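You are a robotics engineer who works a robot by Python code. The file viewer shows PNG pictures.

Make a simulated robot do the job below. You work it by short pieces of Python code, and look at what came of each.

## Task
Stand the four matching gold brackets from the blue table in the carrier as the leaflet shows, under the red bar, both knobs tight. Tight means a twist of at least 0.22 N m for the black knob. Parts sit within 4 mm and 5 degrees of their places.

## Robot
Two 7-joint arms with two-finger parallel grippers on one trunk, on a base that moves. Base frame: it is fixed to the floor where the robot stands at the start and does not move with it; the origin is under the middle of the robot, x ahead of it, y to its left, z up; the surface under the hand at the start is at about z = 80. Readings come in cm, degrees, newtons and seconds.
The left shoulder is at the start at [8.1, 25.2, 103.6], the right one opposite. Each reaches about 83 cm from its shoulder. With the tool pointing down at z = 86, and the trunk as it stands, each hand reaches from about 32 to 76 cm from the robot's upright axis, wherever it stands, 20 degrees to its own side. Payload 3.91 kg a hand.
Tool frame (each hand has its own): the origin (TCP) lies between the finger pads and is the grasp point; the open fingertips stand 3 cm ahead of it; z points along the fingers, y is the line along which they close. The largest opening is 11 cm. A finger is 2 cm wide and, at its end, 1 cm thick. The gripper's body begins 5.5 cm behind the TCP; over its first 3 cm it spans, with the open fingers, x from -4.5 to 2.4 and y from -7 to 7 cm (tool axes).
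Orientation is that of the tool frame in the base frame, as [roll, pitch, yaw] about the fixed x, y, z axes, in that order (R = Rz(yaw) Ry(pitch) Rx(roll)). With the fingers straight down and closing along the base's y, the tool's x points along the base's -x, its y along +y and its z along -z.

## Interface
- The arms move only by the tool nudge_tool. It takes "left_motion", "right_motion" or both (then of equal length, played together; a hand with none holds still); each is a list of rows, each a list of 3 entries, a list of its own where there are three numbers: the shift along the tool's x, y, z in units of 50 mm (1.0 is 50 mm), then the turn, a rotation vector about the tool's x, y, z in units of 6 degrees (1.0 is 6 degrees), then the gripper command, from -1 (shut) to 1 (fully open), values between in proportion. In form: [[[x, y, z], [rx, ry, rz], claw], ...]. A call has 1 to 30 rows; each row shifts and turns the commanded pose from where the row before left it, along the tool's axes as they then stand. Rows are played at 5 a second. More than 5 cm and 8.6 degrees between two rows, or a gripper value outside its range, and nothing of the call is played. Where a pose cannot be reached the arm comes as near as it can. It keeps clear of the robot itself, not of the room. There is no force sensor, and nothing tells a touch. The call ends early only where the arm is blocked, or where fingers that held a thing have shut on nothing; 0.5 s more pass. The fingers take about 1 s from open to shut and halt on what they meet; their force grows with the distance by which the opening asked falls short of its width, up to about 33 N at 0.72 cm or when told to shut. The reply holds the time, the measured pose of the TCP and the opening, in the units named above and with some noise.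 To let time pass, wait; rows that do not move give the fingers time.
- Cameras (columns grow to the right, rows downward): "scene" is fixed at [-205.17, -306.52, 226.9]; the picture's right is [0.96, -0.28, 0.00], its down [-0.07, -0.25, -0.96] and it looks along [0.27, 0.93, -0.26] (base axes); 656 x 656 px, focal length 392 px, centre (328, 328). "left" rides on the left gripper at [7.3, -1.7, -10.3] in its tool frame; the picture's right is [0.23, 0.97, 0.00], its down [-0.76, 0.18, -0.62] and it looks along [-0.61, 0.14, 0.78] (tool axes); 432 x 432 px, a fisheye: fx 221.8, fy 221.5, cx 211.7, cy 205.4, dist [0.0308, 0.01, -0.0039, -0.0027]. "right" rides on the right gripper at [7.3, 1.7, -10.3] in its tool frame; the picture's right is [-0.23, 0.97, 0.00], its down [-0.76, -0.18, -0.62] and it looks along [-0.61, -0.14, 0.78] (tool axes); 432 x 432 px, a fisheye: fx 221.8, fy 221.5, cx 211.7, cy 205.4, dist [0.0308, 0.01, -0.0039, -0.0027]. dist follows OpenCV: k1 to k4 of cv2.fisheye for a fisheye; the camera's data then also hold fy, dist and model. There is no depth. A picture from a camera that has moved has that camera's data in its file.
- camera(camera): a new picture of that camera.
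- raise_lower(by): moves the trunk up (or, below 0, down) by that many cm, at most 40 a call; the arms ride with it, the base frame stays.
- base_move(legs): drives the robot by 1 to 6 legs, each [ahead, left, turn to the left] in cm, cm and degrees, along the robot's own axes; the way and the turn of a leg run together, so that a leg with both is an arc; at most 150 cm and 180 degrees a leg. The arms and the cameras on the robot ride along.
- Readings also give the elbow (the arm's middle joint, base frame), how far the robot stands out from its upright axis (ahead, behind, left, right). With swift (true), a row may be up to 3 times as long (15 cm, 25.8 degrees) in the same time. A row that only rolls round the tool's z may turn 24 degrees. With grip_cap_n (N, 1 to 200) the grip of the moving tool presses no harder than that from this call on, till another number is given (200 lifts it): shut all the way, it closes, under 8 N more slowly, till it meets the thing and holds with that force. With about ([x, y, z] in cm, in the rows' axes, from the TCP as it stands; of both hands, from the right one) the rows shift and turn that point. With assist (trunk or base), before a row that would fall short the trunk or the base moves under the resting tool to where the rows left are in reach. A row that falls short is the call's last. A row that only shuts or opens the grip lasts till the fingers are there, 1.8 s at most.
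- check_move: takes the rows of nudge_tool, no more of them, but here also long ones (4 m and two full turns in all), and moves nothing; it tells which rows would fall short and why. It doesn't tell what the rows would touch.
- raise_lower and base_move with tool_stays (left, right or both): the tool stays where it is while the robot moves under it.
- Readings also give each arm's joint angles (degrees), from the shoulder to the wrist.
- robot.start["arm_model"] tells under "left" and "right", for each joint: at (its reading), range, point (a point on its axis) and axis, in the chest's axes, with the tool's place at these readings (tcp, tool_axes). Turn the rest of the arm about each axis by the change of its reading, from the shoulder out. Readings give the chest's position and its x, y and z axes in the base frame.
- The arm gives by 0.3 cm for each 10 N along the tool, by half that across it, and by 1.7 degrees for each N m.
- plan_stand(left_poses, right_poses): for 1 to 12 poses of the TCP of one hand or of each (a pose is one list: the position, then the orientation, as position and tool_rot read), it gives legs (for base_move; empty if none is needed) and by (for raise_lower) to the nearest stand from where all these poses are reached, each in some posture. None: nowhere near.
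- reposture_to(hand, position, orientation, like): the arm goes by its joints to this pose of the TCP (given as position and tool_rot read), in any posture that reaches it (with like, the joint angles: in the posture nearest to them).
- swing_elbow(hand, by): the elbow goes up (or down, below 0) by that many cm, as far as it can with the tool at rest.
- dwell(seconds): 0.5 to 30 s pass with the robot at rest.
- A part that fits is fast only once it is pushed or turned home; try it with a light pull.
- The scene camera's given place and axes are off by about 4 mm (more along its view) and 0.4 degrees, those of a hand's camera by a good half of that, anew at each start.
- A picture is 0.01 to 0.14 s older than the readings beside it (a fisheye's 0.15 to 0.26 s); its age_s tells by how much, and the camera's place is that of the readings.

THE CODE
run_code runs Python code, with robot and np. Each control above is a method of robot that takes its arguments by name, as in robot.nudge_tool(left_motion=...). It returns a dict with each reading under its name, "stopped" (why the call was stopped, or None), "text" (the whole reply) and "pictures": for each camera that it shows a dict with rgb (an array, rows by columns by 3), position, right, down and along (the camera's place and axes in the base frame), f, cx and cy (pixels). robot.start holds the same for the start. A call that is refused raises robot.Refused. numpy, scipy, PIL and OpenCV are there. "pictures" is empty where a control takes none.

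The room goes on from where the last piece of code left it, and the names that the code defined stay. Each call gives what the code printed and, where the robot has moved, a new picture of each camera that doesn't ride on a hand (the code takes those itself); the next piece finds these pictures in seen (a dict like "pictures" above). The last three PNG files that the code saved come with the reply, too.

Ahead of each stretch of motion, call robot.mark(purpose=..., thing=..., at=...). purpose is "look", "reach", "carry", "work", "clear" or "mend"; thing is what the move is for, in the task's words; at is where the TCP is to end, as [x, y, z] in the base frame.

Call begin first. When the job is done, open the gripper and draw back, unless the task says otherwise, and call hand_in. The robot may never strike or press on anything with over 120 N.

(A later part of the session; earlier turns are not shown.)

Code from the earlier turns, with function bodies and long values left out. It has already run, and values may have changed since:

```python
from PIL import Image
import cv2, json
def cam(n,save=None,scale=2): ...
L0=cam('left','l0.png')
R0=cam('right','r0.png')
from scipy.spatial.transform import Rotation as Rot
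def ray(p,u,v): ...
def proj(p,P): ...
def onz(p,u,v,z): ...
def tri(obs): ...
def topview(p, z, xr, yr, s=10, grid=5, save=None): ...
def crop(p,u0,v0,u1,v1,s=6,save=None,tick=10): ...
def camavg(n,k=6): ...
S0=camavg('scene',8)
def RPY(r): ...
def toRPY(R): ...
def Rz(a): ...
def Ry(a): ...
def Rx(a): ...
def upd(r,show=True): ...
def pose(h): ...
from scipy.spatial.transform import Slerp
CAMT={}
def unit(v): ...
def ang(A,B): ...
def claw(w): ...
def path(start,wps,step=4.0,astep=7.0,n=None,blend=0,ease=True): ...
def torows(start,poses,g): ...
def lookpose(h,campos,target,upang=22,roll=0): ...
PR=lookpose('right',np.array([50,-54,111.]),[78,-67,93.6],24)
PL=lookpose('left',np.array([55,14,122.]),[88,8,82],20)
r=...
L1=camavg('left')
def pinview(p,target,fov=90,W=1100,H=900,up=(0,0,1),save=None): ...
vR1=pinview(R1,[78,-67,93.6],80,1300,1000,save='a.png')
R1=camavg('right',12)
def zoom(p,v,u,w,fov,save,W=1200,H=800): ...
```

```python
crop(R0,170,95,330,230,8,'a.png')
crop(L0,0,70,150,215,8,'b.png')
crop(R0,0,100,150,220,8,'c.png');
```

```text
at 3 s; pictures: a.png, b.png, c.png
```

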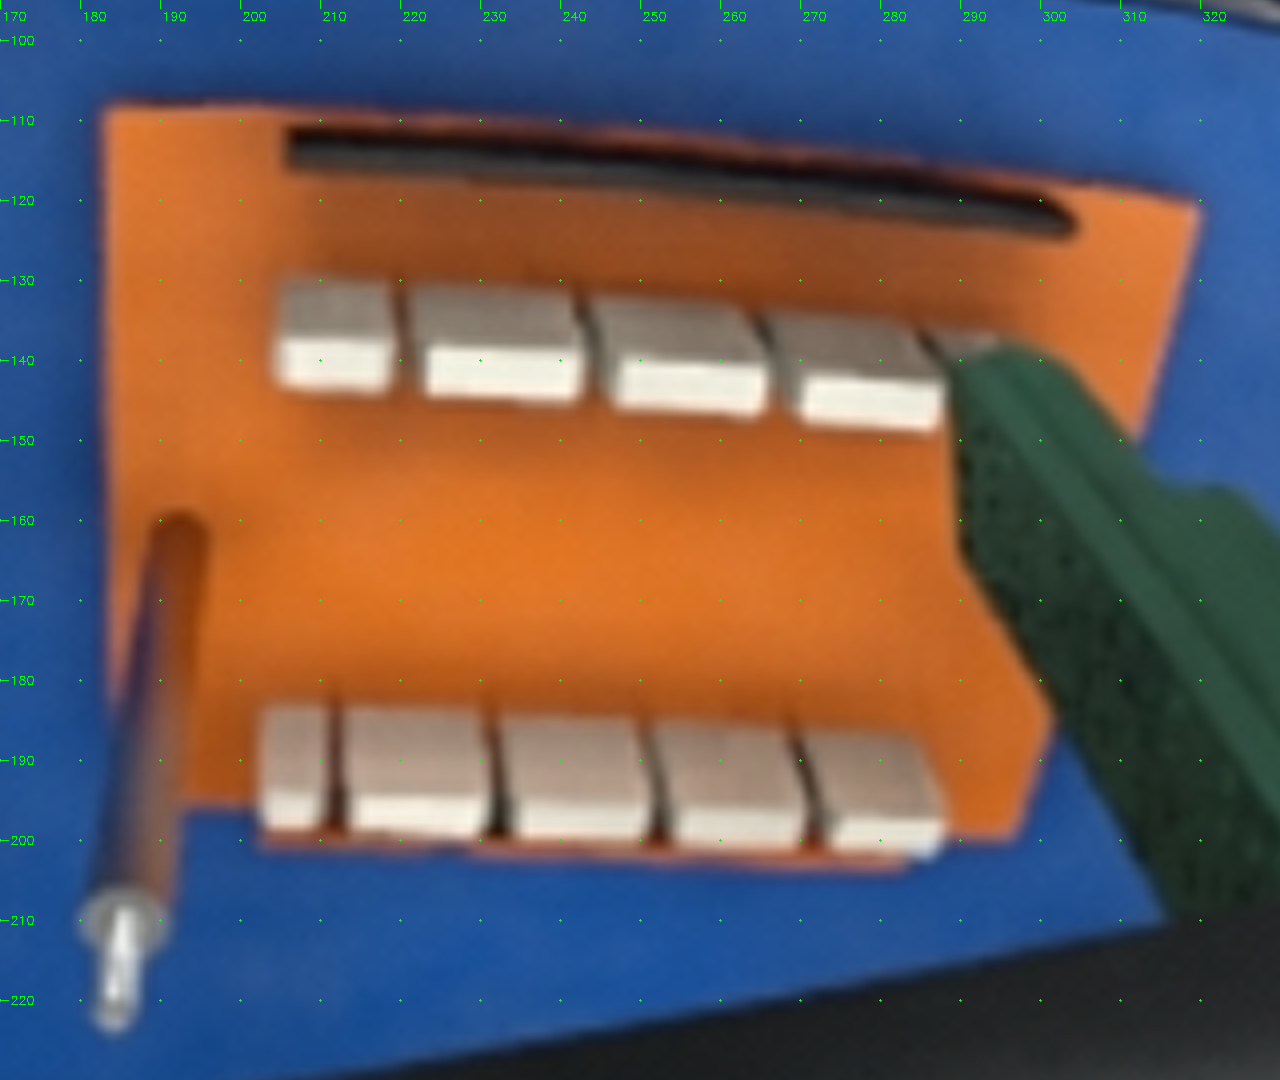

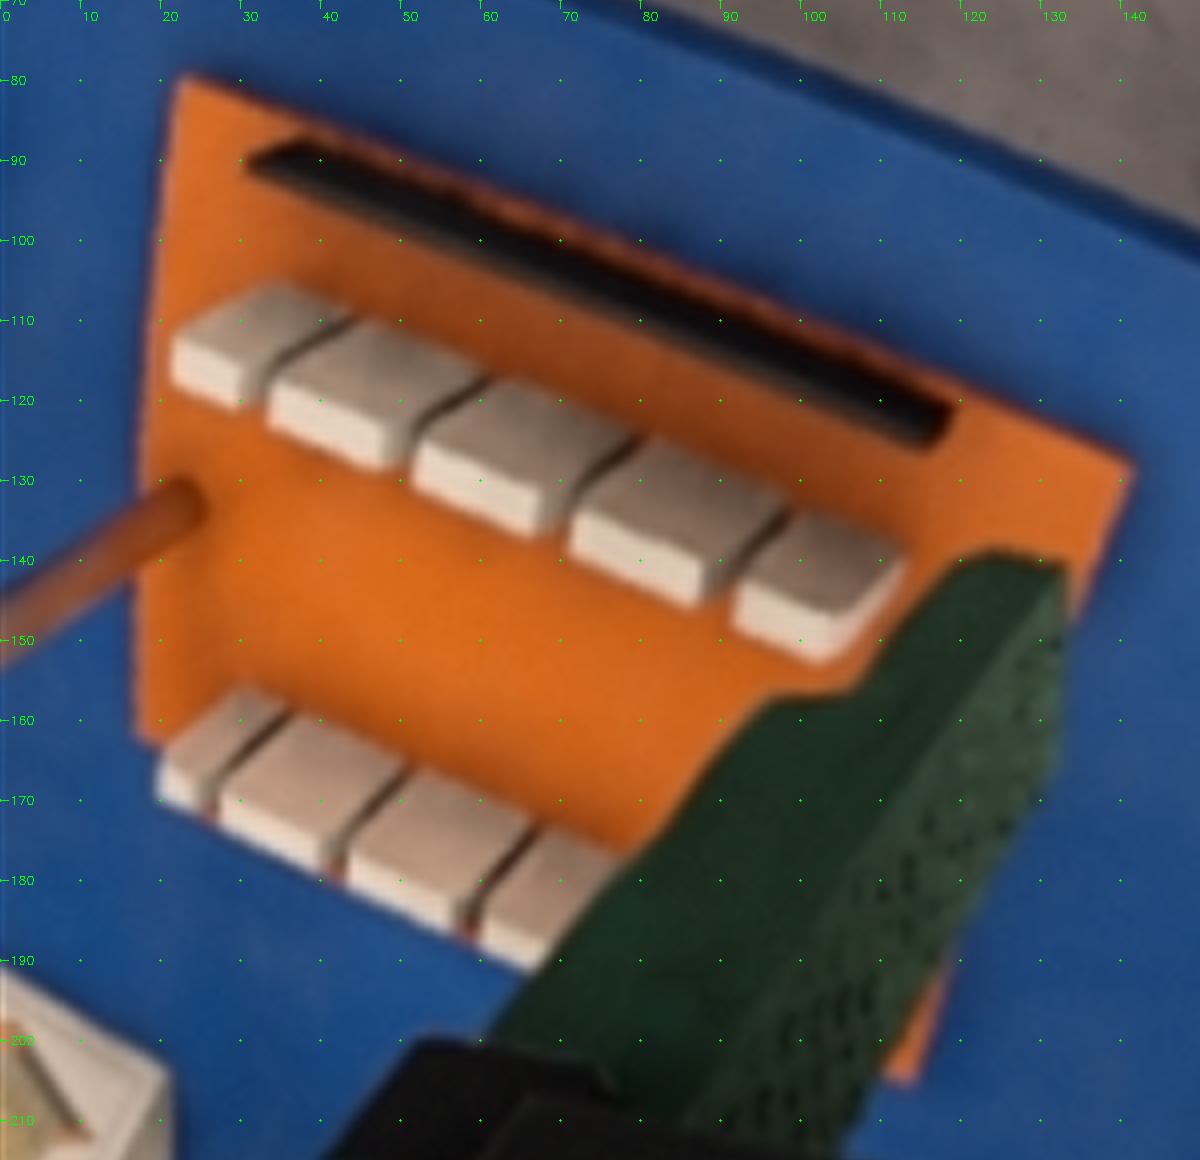

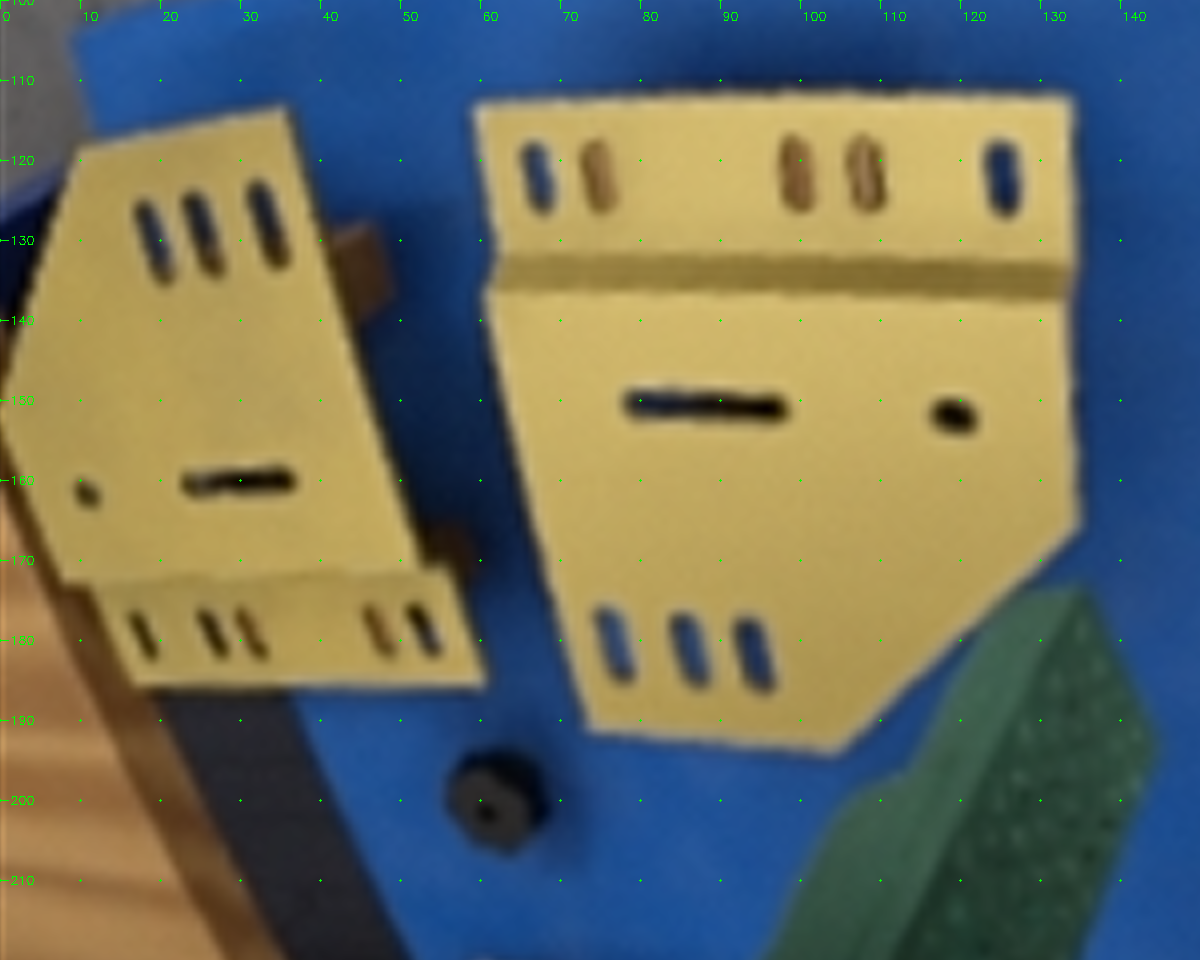

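```python
crop(L1,190,0,370,150,7,'a.png')
crop(L1,20,20,200,170,7,'b.png')
a=crop(L0,150,195,310,255,8);b=crop(R0,352,150,432,220,8)
im=np.zeros((a.shape[0]+b.shape[0],a.shape[1],3),np.uint8);im[:a.shape[0]]=a;im[a.shape[0]:,:b.shape[1]]=b
Image.fromarray(im).save('c.png')
```

```text
at 3 s; pictures: a.png, b.png, c.png
```

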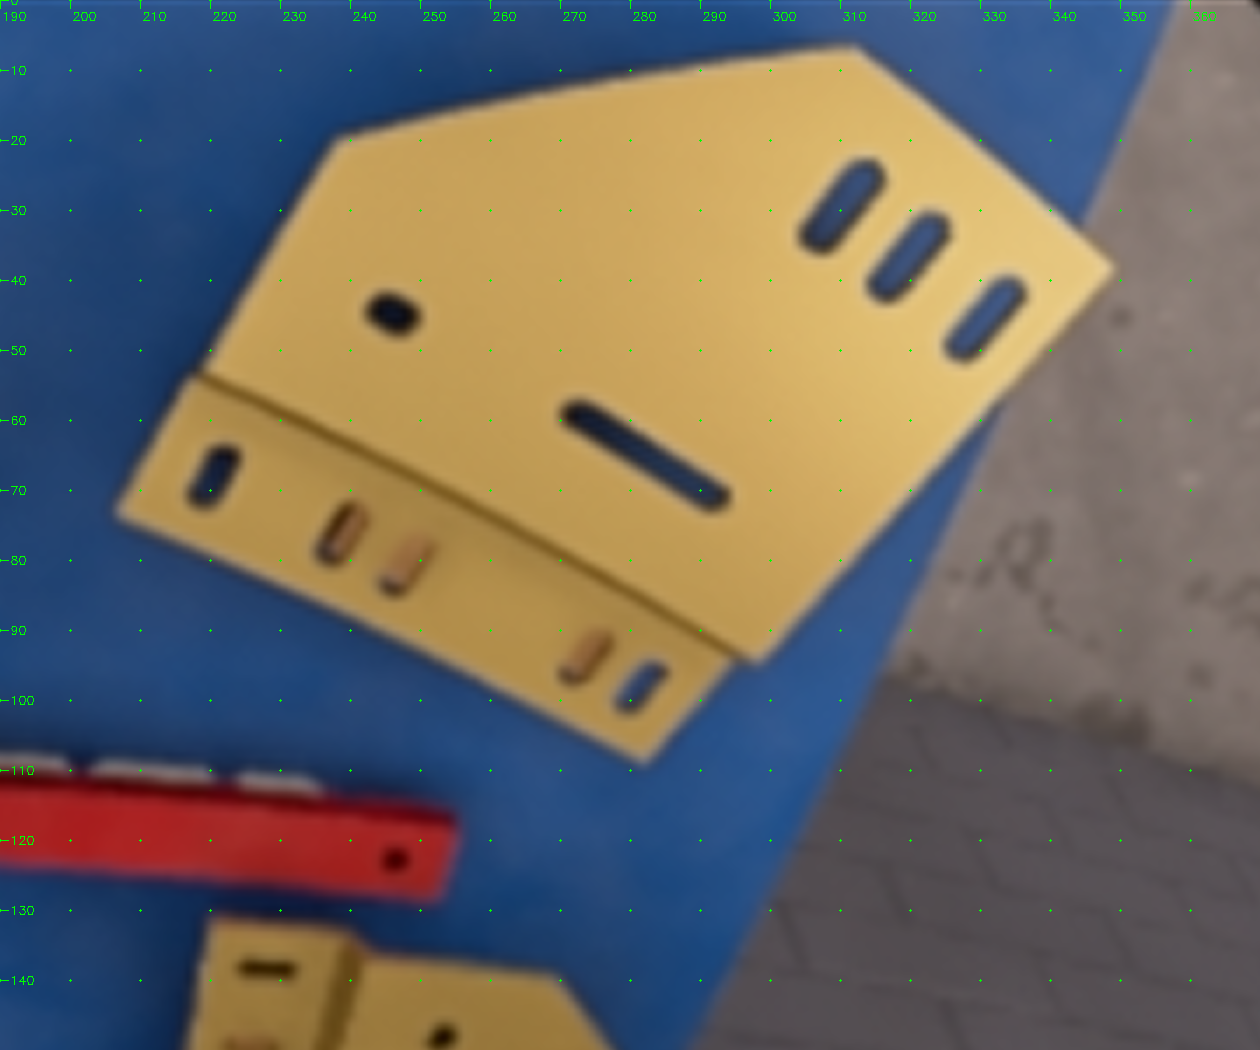

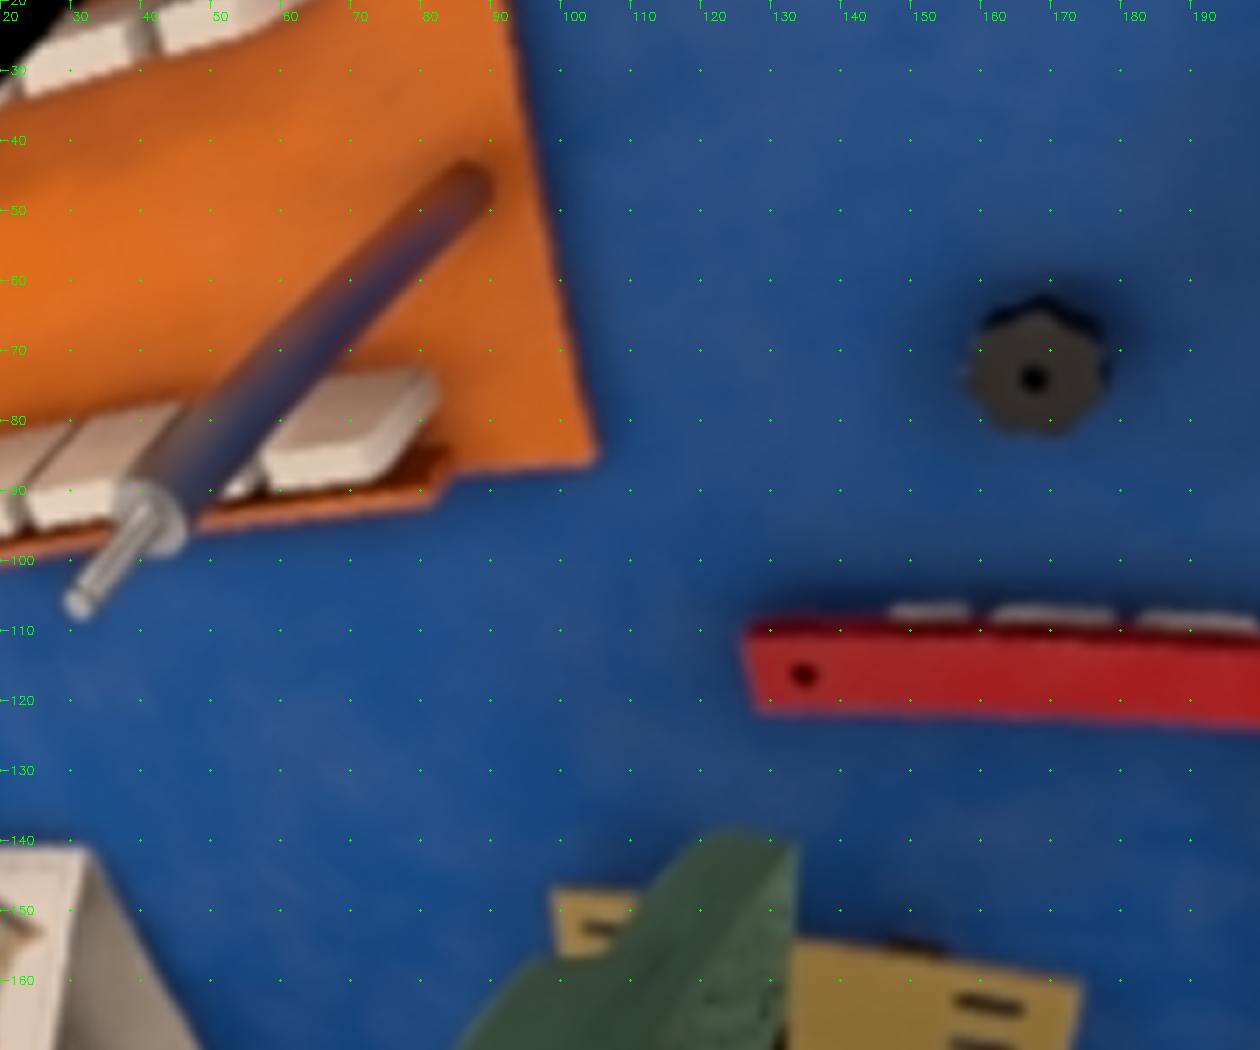

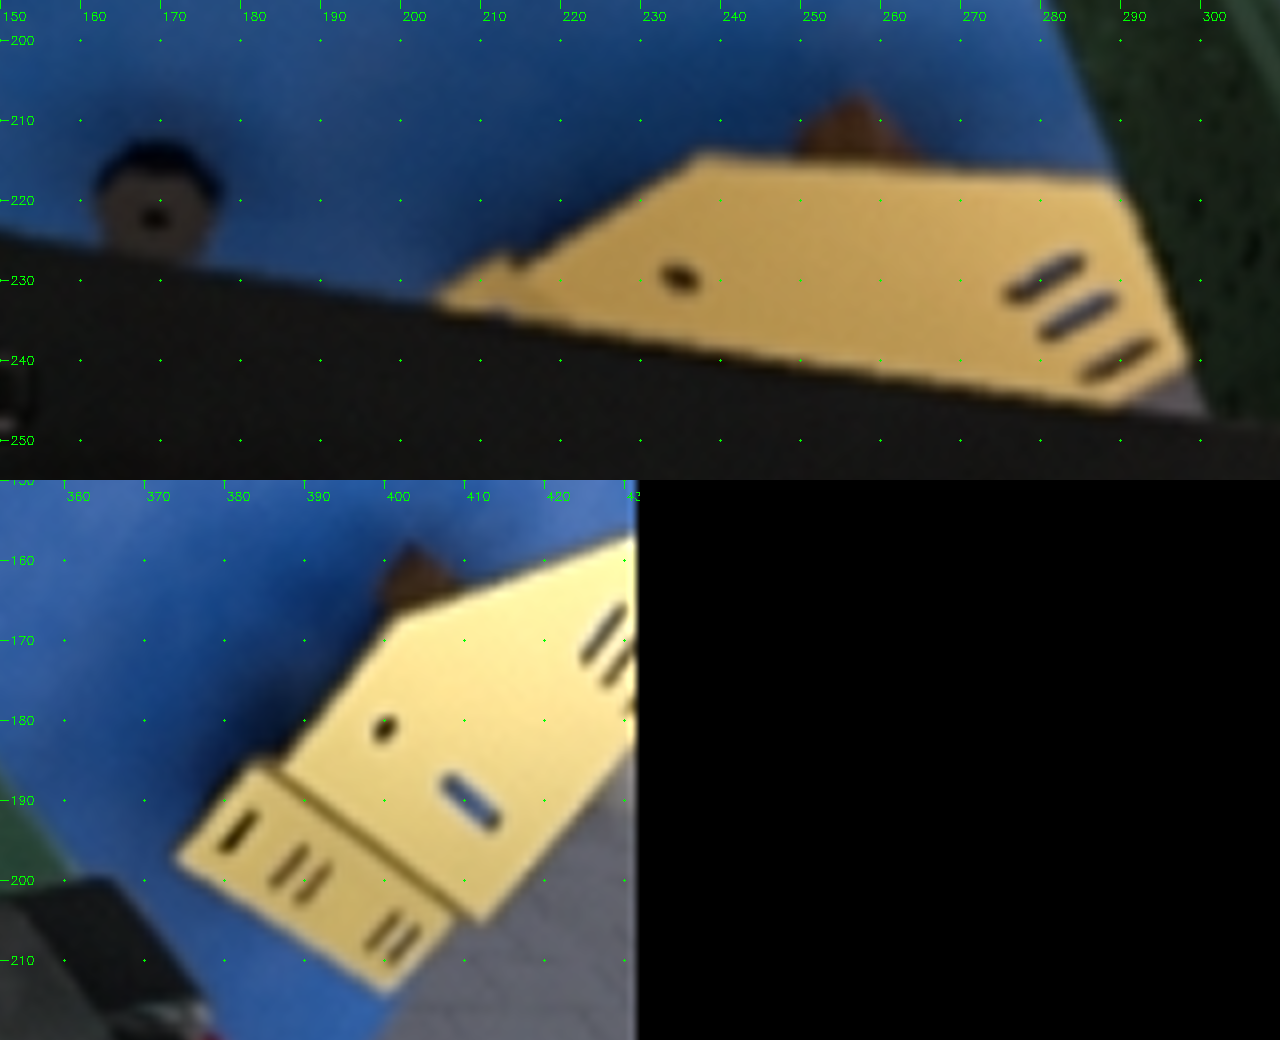

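```python
crop(L1,200,110,320,200,10,'a.png')
S1=camavg('scene',8)
crop(S1,410,300,570,470,7,'b.png')
Image.fromarray(np.hstack([L1['rgb'],R1['rgb']])).resize((1728,864),Image.LANCZOS).save('c.png')
```

```text
at 3 s; pictures: a.png, b.png, c.png
```

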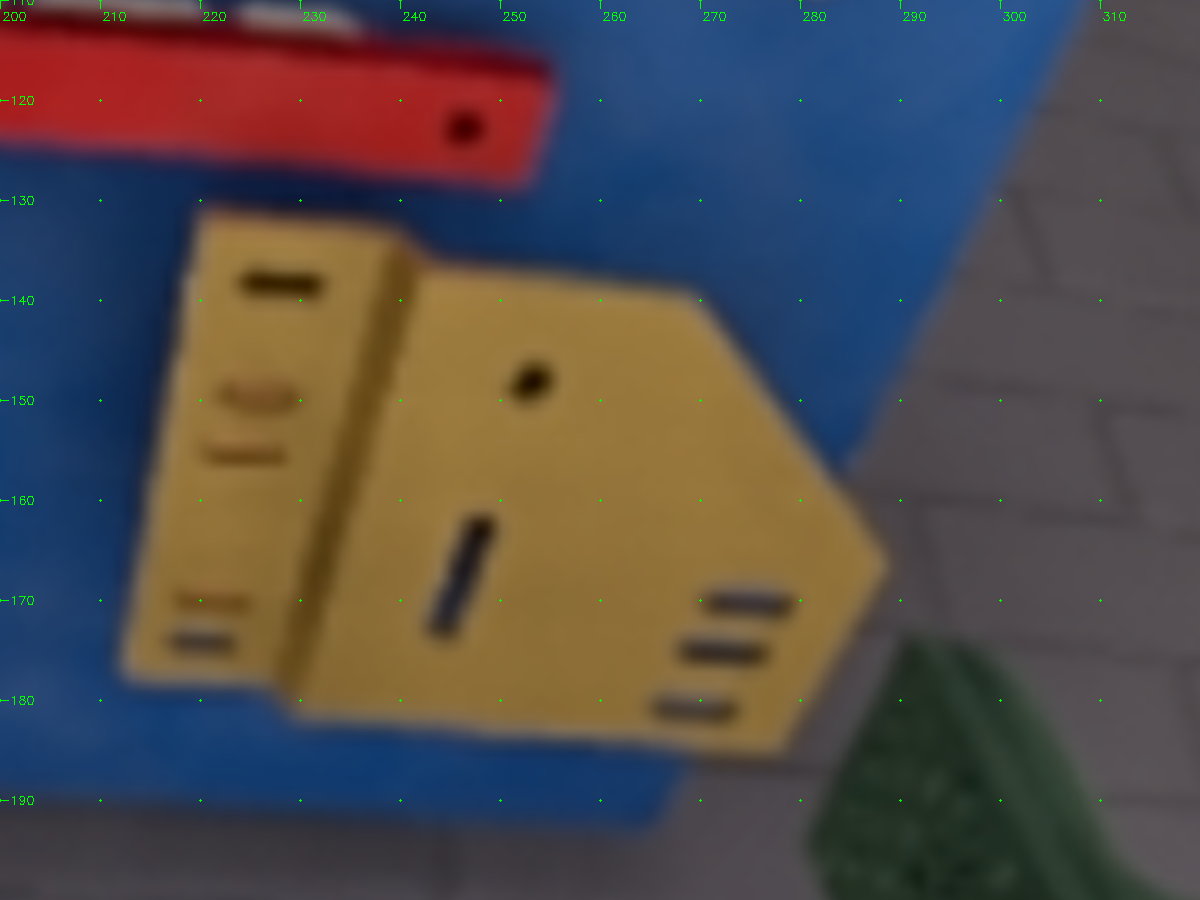

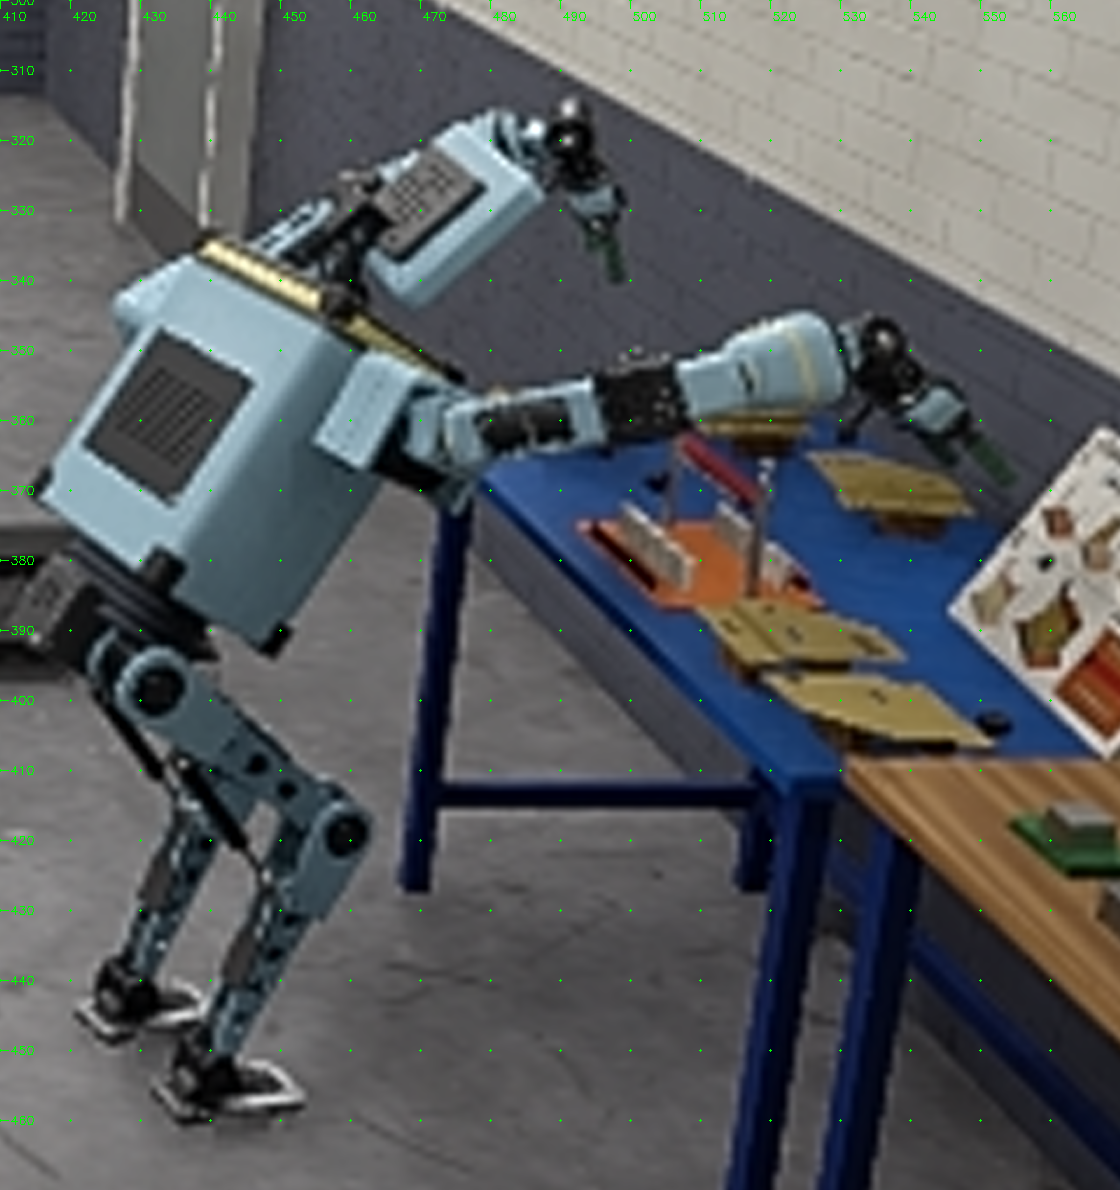

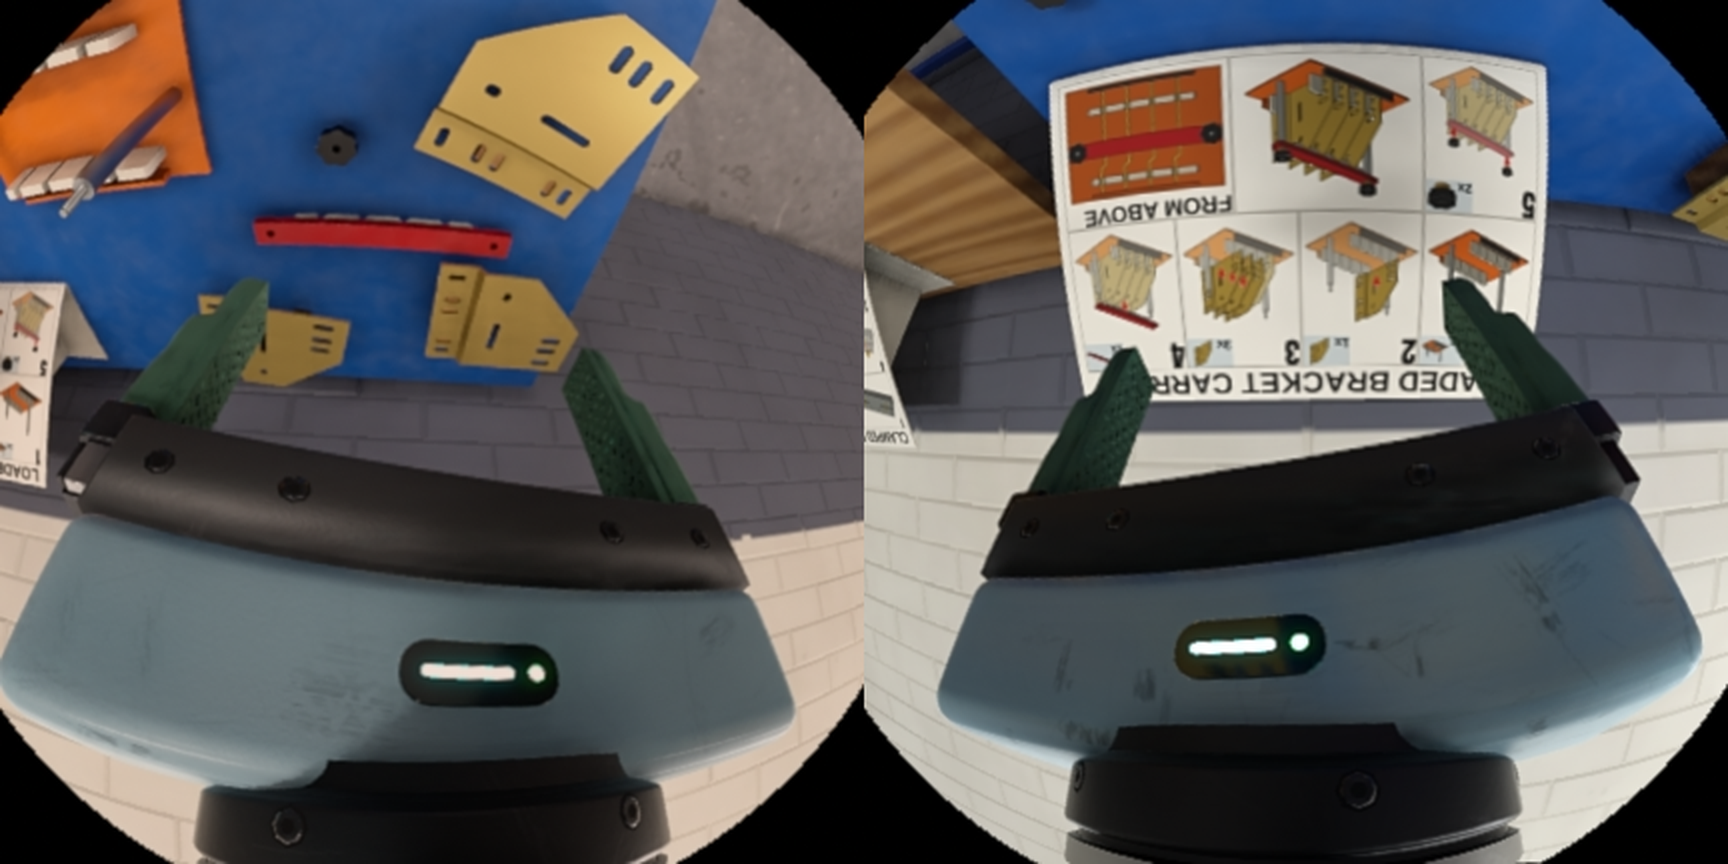

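```python
from scipy.optimize import least_squares
PICS={'L0':(L0,'left'),'R0':(R0,'right'),'L1':(L1,'left'),'R1':(R1,'right')}
PSIG={'L0':(.1,.1),'R0':(.1,.1)}
OBS=[]
def add(pic,obj,org,pts):
    u0,v0,s=org
    for k,(X,Y) in pts.items(): OBS.append((pic,obj,k,u0+X/s,v0+Y/s))
add('R0','car',(170,95,8),dict(NR=(103,106),NL=(1202,205),FL=(1016,838),kR=(287,155),kL=(1076,228),f4=(407,368),f3=(598,381),f2=(783,396),r4=(336,811),r3=(500,817),r2=(660,826),r1=(815,835),pRb=(180,538),pRs=(126,921),pRt=(114,1013),oL=(905,866),oR=(260,843)))
add('L0','car',(0,70,8),dict(NR=(181,74),NL=(1135,466),FL=(914,1086),FR=(137,738),f4=(254,399),f3=(399,460),f2=(554,526),f1=(716,595),r4=(208,796),r3=(335,859),r2=(467,921),pRb=(182,502),kR=(247,165),kL=(935,438)))
add('L1','car',(20,20,7),dict(FL=(598,462),pLb=(466,191),pLs=(151,520),pLt=(79,604),f1=(146,35),r1=(255,472),r2=(20,513),oL=(435,499)))
add('L1','br1',(190,0,7),dict(P0=(1117,267),P1=(855,44),P2=(337,139),P3=(203,370),P4=(188,376),P5=(114,516),P6=(645,764),P7=(733,661),P8=(759,665),hole=(393,314),slot=(645,456)))
add('L0','br1',(150,195,8),dict(P1=(1115,180),P2=(699,153),P3=(519,267),P5=(430,298),hole=(680,279)))
add('R0','br1',(352,150,8),dict(P2=(397,137),P3=(282,287),P5=(173,378),P6=(387,515),P8=(481,444),hole=(385,249),slot=(470,322)))
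add('R0','br4',(0,100,8),dict(P0=(588,730),P1=(838,753),P2=(1081,527),P3=(1070,302),P4=(1078,264),P5=(1073,96),P6=(474,104),P7=(497,256),P8=(485,291),hole=(954,416),slot=(706,407)))
add('R0','br5',(0,100,8),dict(P0=(287,106),P1=(80,148),P2=(-3,405),P3=(63,586),P5=(133,686),P6=(488,686),P7=(447,564),hole=(87,493),slot=(239,482)))
add('L1','br2',(200,110,10),dict(P0=(785,756),P1=(889,566),P2=(698,291),P3=(425,260),P4=(397,230),P5=(199,206),P6=(119,684),P7=(272,687),P8=(293,719),hole=(531,383),slot=(461,578)))
add('L1','knL',(20,20,7),dict(top=(1034,379)));add('L0','knL',(150,195,8),dict(top=(154,218)))
add('L1','bar',(20,20,7),dict(hR=(804,675)));add('L1','bar',(200,110,10),dict(hL=(464,129)))
PAR={} # name:(value,sigma)
def par(n,v,s): PAR[n]=(np.atleast_1d(np.array(v,float)),np.atleast_1d(np.array(s,float))*np.ones(np.size(v)))
for h in('left','right'): par('m'+h,[0]*6,[.2]*3+[.2]*3)
for k in PICS: a,b=PSIG.get(k,(.05,.05));par('p'+k,[0]*6,[a]*3+[b]*3)
par('car',[58,-22,80.6,-16],[9,9,1,9])
for n,v in dict(cw=14,cn=-11,cf=10,ku=-10,kz=2,kw=9.5,ou=9.5,oz=2,ow=9.5,fu=-6,ru=7,cz=5,pitch=4.4,f0=0,r0=-1.2,pv=12,ps=17,pt=20.5,
    hn=8.7,a1=8.5,a2=15,a3=15.5,L=19.5,H=17,j=1.2,ah=12,bh=14,as_=12,bs=6.5,bz=84.5).items(): par(n,v,5)
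par('br1',[68,35.5,-35],20);par('br2',[111,24,-104],20);par('br4',[53,-65,160],20);par('br5',[32,-64,-16],20)
par('knL',[72,3,83],9);par('bar',[83,5,82.5,-16],9)
def carpt(V,k):
    g=lambda n:V[n][0]
    if k in('NR','NL','FL','FR'): q=[g('cn') if k[0]=='N' else g('cf'),g('cw')*(1 if k[1]=='L' else -1),0]
    elif k[0]=='k': q=[g('ku'),g('kw')*(1 if k[1]=='L' else -1),g('kz')]
    elif k[0]=='o': q=[g('ou'),g('ow')*(1 if k[1]=='L' else -1),g('oz')]
    elif k[0] in'fr': q=[g(k[0]+'u'),g(k[0]+'0')+(2.5-int(k[1]))*g('pitch'),g('cz')]
    elif k[0]=='p': q=[0,g('pv')*(1 if k[1]=='L' else -1),{'b':0,'s':g('ps'),'t':g('pt')}[k[2]]]
    return np.array(q)
def brpt(V,k):
    g=lambda n:V[n][0]
    return np.array({'P0':(0,0,0),'P1':(0,g('hn'),0),'P2':(g('a1'),g('H'),0),'P3':(g('a2'),g('H'),0),'P4':(g('a3'),g('H'),g('j')),'P5':(g('L'),g('H'),g('j')),'P6':(g('L'),0,g('j')),'P7':(g('a3'),0,g('j')),'P8':(g('a2'),0,0),'hole':(g('ah'),g('bh'),0),'slot':(g('as_'),g('bs'),0)}[k])
FLIP=np.diag([1.,-1,-1])
def rz(a):
    c,s=np.cos(np.radians(a)),np.sin(np.radians(a));return np.array([[c,-s,0],[s,c,0],[0,0,1]])
def rv(v): return cv2.Rodrigues(np.radians(np.array(v,float)))[0]
def toolof(pic):
    p,h=PICS[pic];C=np.array([p['right'],p['down'],p['along']]).T
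    R=C@CAMT[h][1].T;return p['position']-R@CAMT[h][0],R
def objpt(V,obj,k,pic=None):
    x=V[obj]
    if obj.startswith('car'): return x[:3]+rz(x[3])@carpt(V,k)
    if obj.startswith('bar'): return x[:3]+rz(x[3])@np.array([0,V['pv'][0]*(1 if k[1]=='L' else -1),0])
    if obj.startswith('br'): return np.array([x[0],x[1],V['bz'][0]])+rz(x[2])@FLIP@brpt(V,k)
    return x[:3]
def fixcam(V,pic):
    p,h=PICS[pic];q=dict(p);m=V['m'+h]+V.get('p'+pic,0)
    C=np.array([p['right'],p['down'],p['along']]).T
    q['position']=p['position']+C@m[:3];C=C@rv(m[3:]);q['right'],q['down'],q['along']=C.T
    return q
V={}
def solve(verbose=1.2):
    global V
    names=list(PAR);idx=np.cumsum([0]+[len(PAR[n][0]) for n in names])
    x0=np.concatenate([PAR[n][0] for n in names]);sg=np.concatenate([PAR[n][1] for n in names])
    xi=np.concatenate([V.get(n,PAR[n][0]) for n in names])
    def un(x): return {n:x[idx[i]:idx[i+1]] for i,n in enumerate(names)}
    def res(x):
        W=un(x);cs={k:fixcam(W,k) for k in PICS}
        r=[(proj(cs[pic],objpt(W,o,k,pic))-[u,v])/.4 for pic,o,k,u,v in OBS]
        return np.r_[np.concatenate(r),(x-x0)/sg]
    s=least_squares(res,xi,loss='soft_l1',f_scale=2,max_nfev=15);V=un(s.x)
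    r=s.fun[:2*len(OBS)].reshape(-1,2)*.4
    print('rms',np.sqrt((r**2).mean()))
    for o,e in zip(OBS,r):
        if np.linalg.norm(e)>verbose: print(o,e)
    return un(np.sqrt(np.diag(np.linalg.inv(s.jac.T@s.jac))))
SD=solve()
for k in V: print(k,V[k],SD[k])
```

```text
rms 1.2196551657264554
('L1', 'car', 'r2', 22.857142857142858, 93.28571428571429) [15.39 -2.65]
('L0', 'br1', 'P5', 203.75, 232.25) [-4.72  2.87]
mleft [ 0.05 -0.15  0.12  0.13  0.22  0.01] [0.19 0.17 0.16 0.12 0.15 0.12]
mright [-0.17  0.29 -0.25  0.08 -0.04  0.03] [0.19 0.19 0.18 0.15 0.13 0.13]
pL0 [ 0.06  0.08  0.03 -0.17  0.03  0.1 ] [0.09 0.09 0.08 0.12 0.09 0.09]
pR0 [-0.04  0.06 -0.06  0.02 -0.01  0.01] [0.1  0.1  0.1  0.09 0.09 0.09]
pL1 [-0.01 -0.03 -0.    0.04  0.01 -0.02] [0.05 0.05 0.05 0.05 0.05 0.05]
pR1 [-0. -0. -0. -0.  0. -0.] [0.05 0.05 0.05 0.05 0.05 0.05]
car [ 59.16 -23.26  80.08 -15.95] [0.18 0.19 0.36 0.16]
cw [14.68] [0.1]
cn [-12.38] [0.1]
cf [9.35] [0.11]
ku [-11.72] [0.11]
kz [1.95] [0.17]
kw [10.14] [0.09]
ou [9.07] [0.13]
oz [2.04] [0.16]
ow [10.1] [0.09]
fu [-7.22] [0.08]
ru [6.] [0.09]
cz [4.59] [0.1]
pitch [4.64] [0.04]
f0 [0.02] [0.04]
r0 [-1.08] [0.05]
pv [12.62] [0.09]
ps [16.87] [0.16]
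pt [19.7] [0.17]
hn [8.71] [0.09]
a1 [8.14] [0.09]
a2 [14.53] [0.12]
a3 [15.13] [0.12]
L [19.43] [0.15]
H [17.08] [0.14]
j [1.05] [0.05]
ah [11.26] [0.1]
bh [13.82] [0.12]
as_ [11.25] [0.1]
bs [6.55] [0.08]
bz [84.97] [0.33]
br1 [ 67.36  35.26 -35.77] [0.25 0.34 0.2 ]
br2 [ 109.27   24.26 -106.21] [0.51 0.31 0.28]
br4 [ 52.93 -65.18 160.05] [0.22 0.43 0.23]
br5 [ 32.18 -63.64 -16.08] [0.25 0.43 0.31]
knL [72.81  2.61 81.62] [0.29 0.21 0.44]
bar [ 84.37   4.27  81.57 -16.15] [0.34 0.22 0.43 0.41]
at 3 s; pictures: none, as the robot has not moved
```

```python
OBS=[(o[0],o[1],'r3',o[3],o[4]) if o[:3]==('L1','car','r2') else o for o in OBS if o[:3]!=('L0','br1','P5')]
SD=solve()
print({k:np.round(V[k],2).tolist() for k in V})
def toolcam(p,h):
    q=dict(p);q['position']=CAMT[h][0];q['right'],q['down'],q['along']=CAMT[h][1].T;return q
def planeview(p,O,ex,ey,xr,yr,s=20,grid=1,save=None,lab=2):
    H=int((yr[1]-yr[0])*s);W=int((xr[1]-xr[0])*s)
    XX,YY=np.meshgrid(xr[0]+np.arange(W)/s,yr[1]-np.arange(H)/s)
    uv=proj(p,np.array(O,float)+XX[...,None]*np.array(ex,float)+YY[...,None]*np.array(ey,float)).astype(np.float32)
    im=cv2.remap(p['rgb'],uv[...,0],uv[...,1],cv2.INTER_CUBIC)
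    if grid:
        for x in np.arange(np.ceil(xr[0]/grid)*grid,xr[1],grid):
            c=int(round((x-xr[0])*s))
            if abs(x/lab-round(x/lab))<1e-6: cv2.putText(im,'%g'%x,(c+2,12),0,.4,(0,255,0),1)
            for y in np.arange(np.ceil(yr[0]/grid)*grid,yr[1],grid):
                r=int(round((yr[1]-y)*s));cv2.circle(im,(c,r),1,(0,255,0),-1)
        for y in np.arange(np.ceil(yr[0]/lab)*lab,yr[1],lab):
            cv2.putText(im,'%g'%y,(2,int(round((yr[1]-y)*s))-2),0,.4,(0,255,0),1)
    if save: Image.fromarray(im).save(save)
    return im
q=toolcam(R1,'right');q['rgb']=(255*(q['rgb']/255.)**.6).astype(np.uint8)
planeview(q,[2.4,0,0],[0,1,0],[0,0,1],(-9,9),(-15,5),50,save='a.png')
planeview(q,[1,0,0],[0,1,0],[0,0,1],(-9,9),(-8,5),60,save='b.png');
```

```text
rms 0.25924969147114996
{'mleft': [0.05, -0.13, 0.14, 0.11, 0.2, -0.04], 'mright': [-0.18, 0.31, -0.25, 0.07, -0.06, 0.03], 'pL0': [0.06, 0.06, 0.06, -0.12, 0.03, 0.12], 'pR0': [-0.04, 0.06, -0.05, 0.02, -0.01, 0.01], 'pL1': [-0.01, -0.02, -0.01, 0.04, 0.0, -0.03], 'pR1': [0.0, -0.0, 0.0, 0.0, -0.0, -0.0], 'car': [59.21, -23.31, 80.07, -15.97], 'cw': [14.68], 'cn': [-12.4], 'cf': [9.34], 'ku': [-11.73], 'kz': [1.93], 'kw': [10.15], 'ou': [9.04], 'oz': [2.08], 'ow': [10.1], 'fu': [-7.22], 'ru': [6.01], 'cz': [4.55], 'pitch': [4.64], 'f0': [0.01], 'r0': [-1.05], 'pv': [12.61], 'ps': [16.89], 'pt': [19.72], 'hn': [8.71], 'a1': [8.14], 'a2': [14.54], 'a3': [15.14], 'L': [19.46], 'H': [17.09], 'j': [1.02], 'ah': [11.26], 'bh': [13.82], 'as_': [11.25], 'bs': [6.54], 'bz': [84.97], 'br1': [67.38, 35.21, -35.72], 'br2': [109.32, 24.24, -106.2], 'br4': [52.96, -65.23, 160.03], 'br5': [32.18, -63.7, -16.07], 'knL': [72.87, 2.56, 81.58], 'bar': [84.38, 4.23, 81.64, -16.1]}
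at 3 s; pictures: a.png, b.png
```

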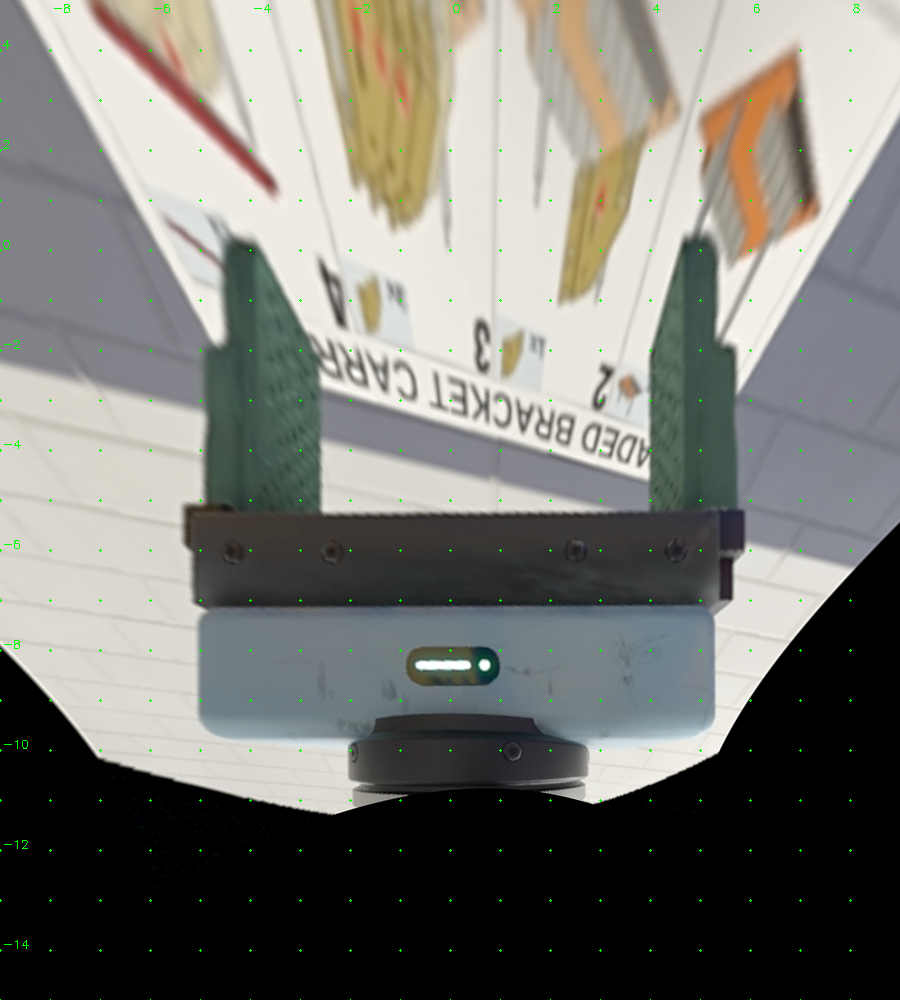

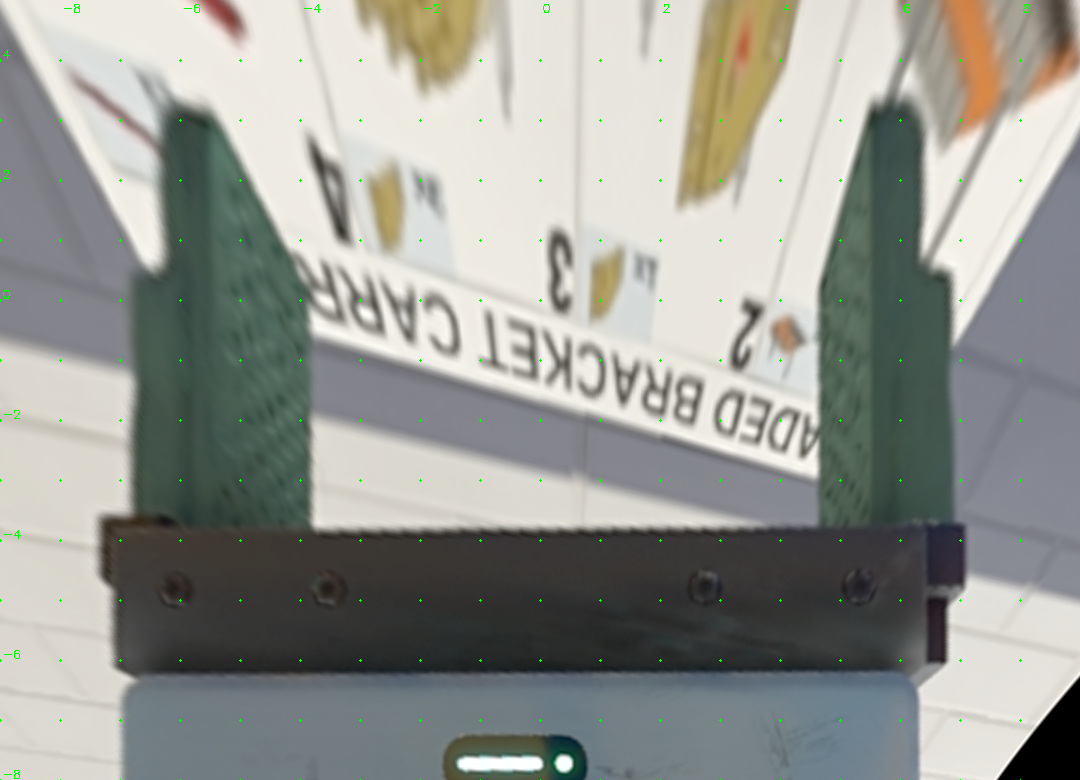

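```python
CO=np.array([59.21,-23.31,0]);CR=rz(-15.97)
def toT(p): return (np.asarray(p,float)-CO)@CR
def frT(p): return np.asarray(p,float)@CR.T+CO
cR0,cL0,cL1,cR1=[fixcam(V,k) for k in('R0','L0','L1','R1')]
for z in(80,83,86,89):
    print(z,'scene',toT(onz(S0,530.3,408.2,z)),toT(onz(S0,609,408.3,z)),'R0',toT(onz(cR0,28.5,220,z)),toT(onz(cR0,8,173,z)),'R1',toT(onz(cR1,20.5,34,z)),toT(onz(cR1,95,120,z)))
for z in (79,79.5,80):
    print('blue',z,toT(onz(cR0,9,104.5,z)),toT(onz(cR0,52,220,z)),toT(onz(cR0,200,82.5,z)),toT(onz(cL0,100,77.5,z)),toT(onz(cL1,265,192.5,z)),toT(onz(cL1,357,2,z)),toT(onz(cL0,257,206,z)),toT(onz(cR0,403.3,157.3,z)))
print('knR',toT(onz(cR0,60.8,201.6,81.6)),'knL',toT(V['knL']),'bar',toT(V['bar'][:3]))
crop(R1,0,0,120,160,7,'a.png');crop(R1,370,60,432,140,10,'b.png');crop(R0,0,90,80,290,6,'c.png');
```

```text
80 scene [ -9.45 -55.55  80.  ] [ 54.53 -56.18  80.  ] R0 [ 21.87 -71.5   80.  ] [  2.63 -70.16  80.  ] R1 [ 12.57 -67.76  80.  ] [ 48.48 -75.75  80.  ]
83 scene [-12.86 -61.46  83.  ] [ 49.81 -62.07  83.  ] R0 [ 18.83 -67.34  83.  ] [  0.89 -66.08  83.  ] R1 [ 11.3 -64.4  83. ] [ 43.79 -71.64  83.  ]
86 scene [-16.27 -67.37  86.  ] [ 45.1  -67.97  86.  ] R0 [ 15.8  -63.18  86.  ] [ -0.86 -62.01  86.  ] R1 [ 10.03 -61.04  86.  ] [ 39.1  -67.52  86.  ]
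89 scene [-19.67 -73.28  89.  ] [ 40.39 -73.87  89.  ] R0 [ 12.77 -59.01  89.  ] [ -2.6  -57.94  89.  ] R1 [  8.76 -57.69  89.  ] [ 34.41 -63.4   89.  ]
blue 79 [-17.29 -60.74  79.  ] [ 21.87 -60.79  79.  ] [-17.55 -11.47  79.  ] [-18.1    3.05  79.  ] [47.89 60.27 79.  ] [-14.84  60.79  79.  ] [-6.87 45.66 79.  ] [-6.97 45.84 79.  ]
blue 79.5 [-17.36 -60.18  79.5 ] [ 21.38 -60.23  79.5 ] [-17.61 -11.45  79.5 ] [-18.25   3.26  79.5 ] [47.17 59.98 79.5 ] [-14.84  60.49  79.5 ] [-7.15 45.35 79.5 ] [-7.15 45.24 79.5 ]
blue 80 [-17.42 -59.62  80.  ] [ 20.88 -59.67  80.  ] [-17.67 -11.42  80.  ] [-18.4    3.46  80.  ] [46.44 59.68 80.  ] [-14.83  60.19  80.  ] [-7.44 45.04 80.  ] [-7.33 44.63 80.  ]
knR [ 11.67 -50.83  81.6 ] knL [ 6.01 28.63 81.58] bar [16.62 33.4  81.64]
at 3 s; pictures: a.png, b.png, c.png
```

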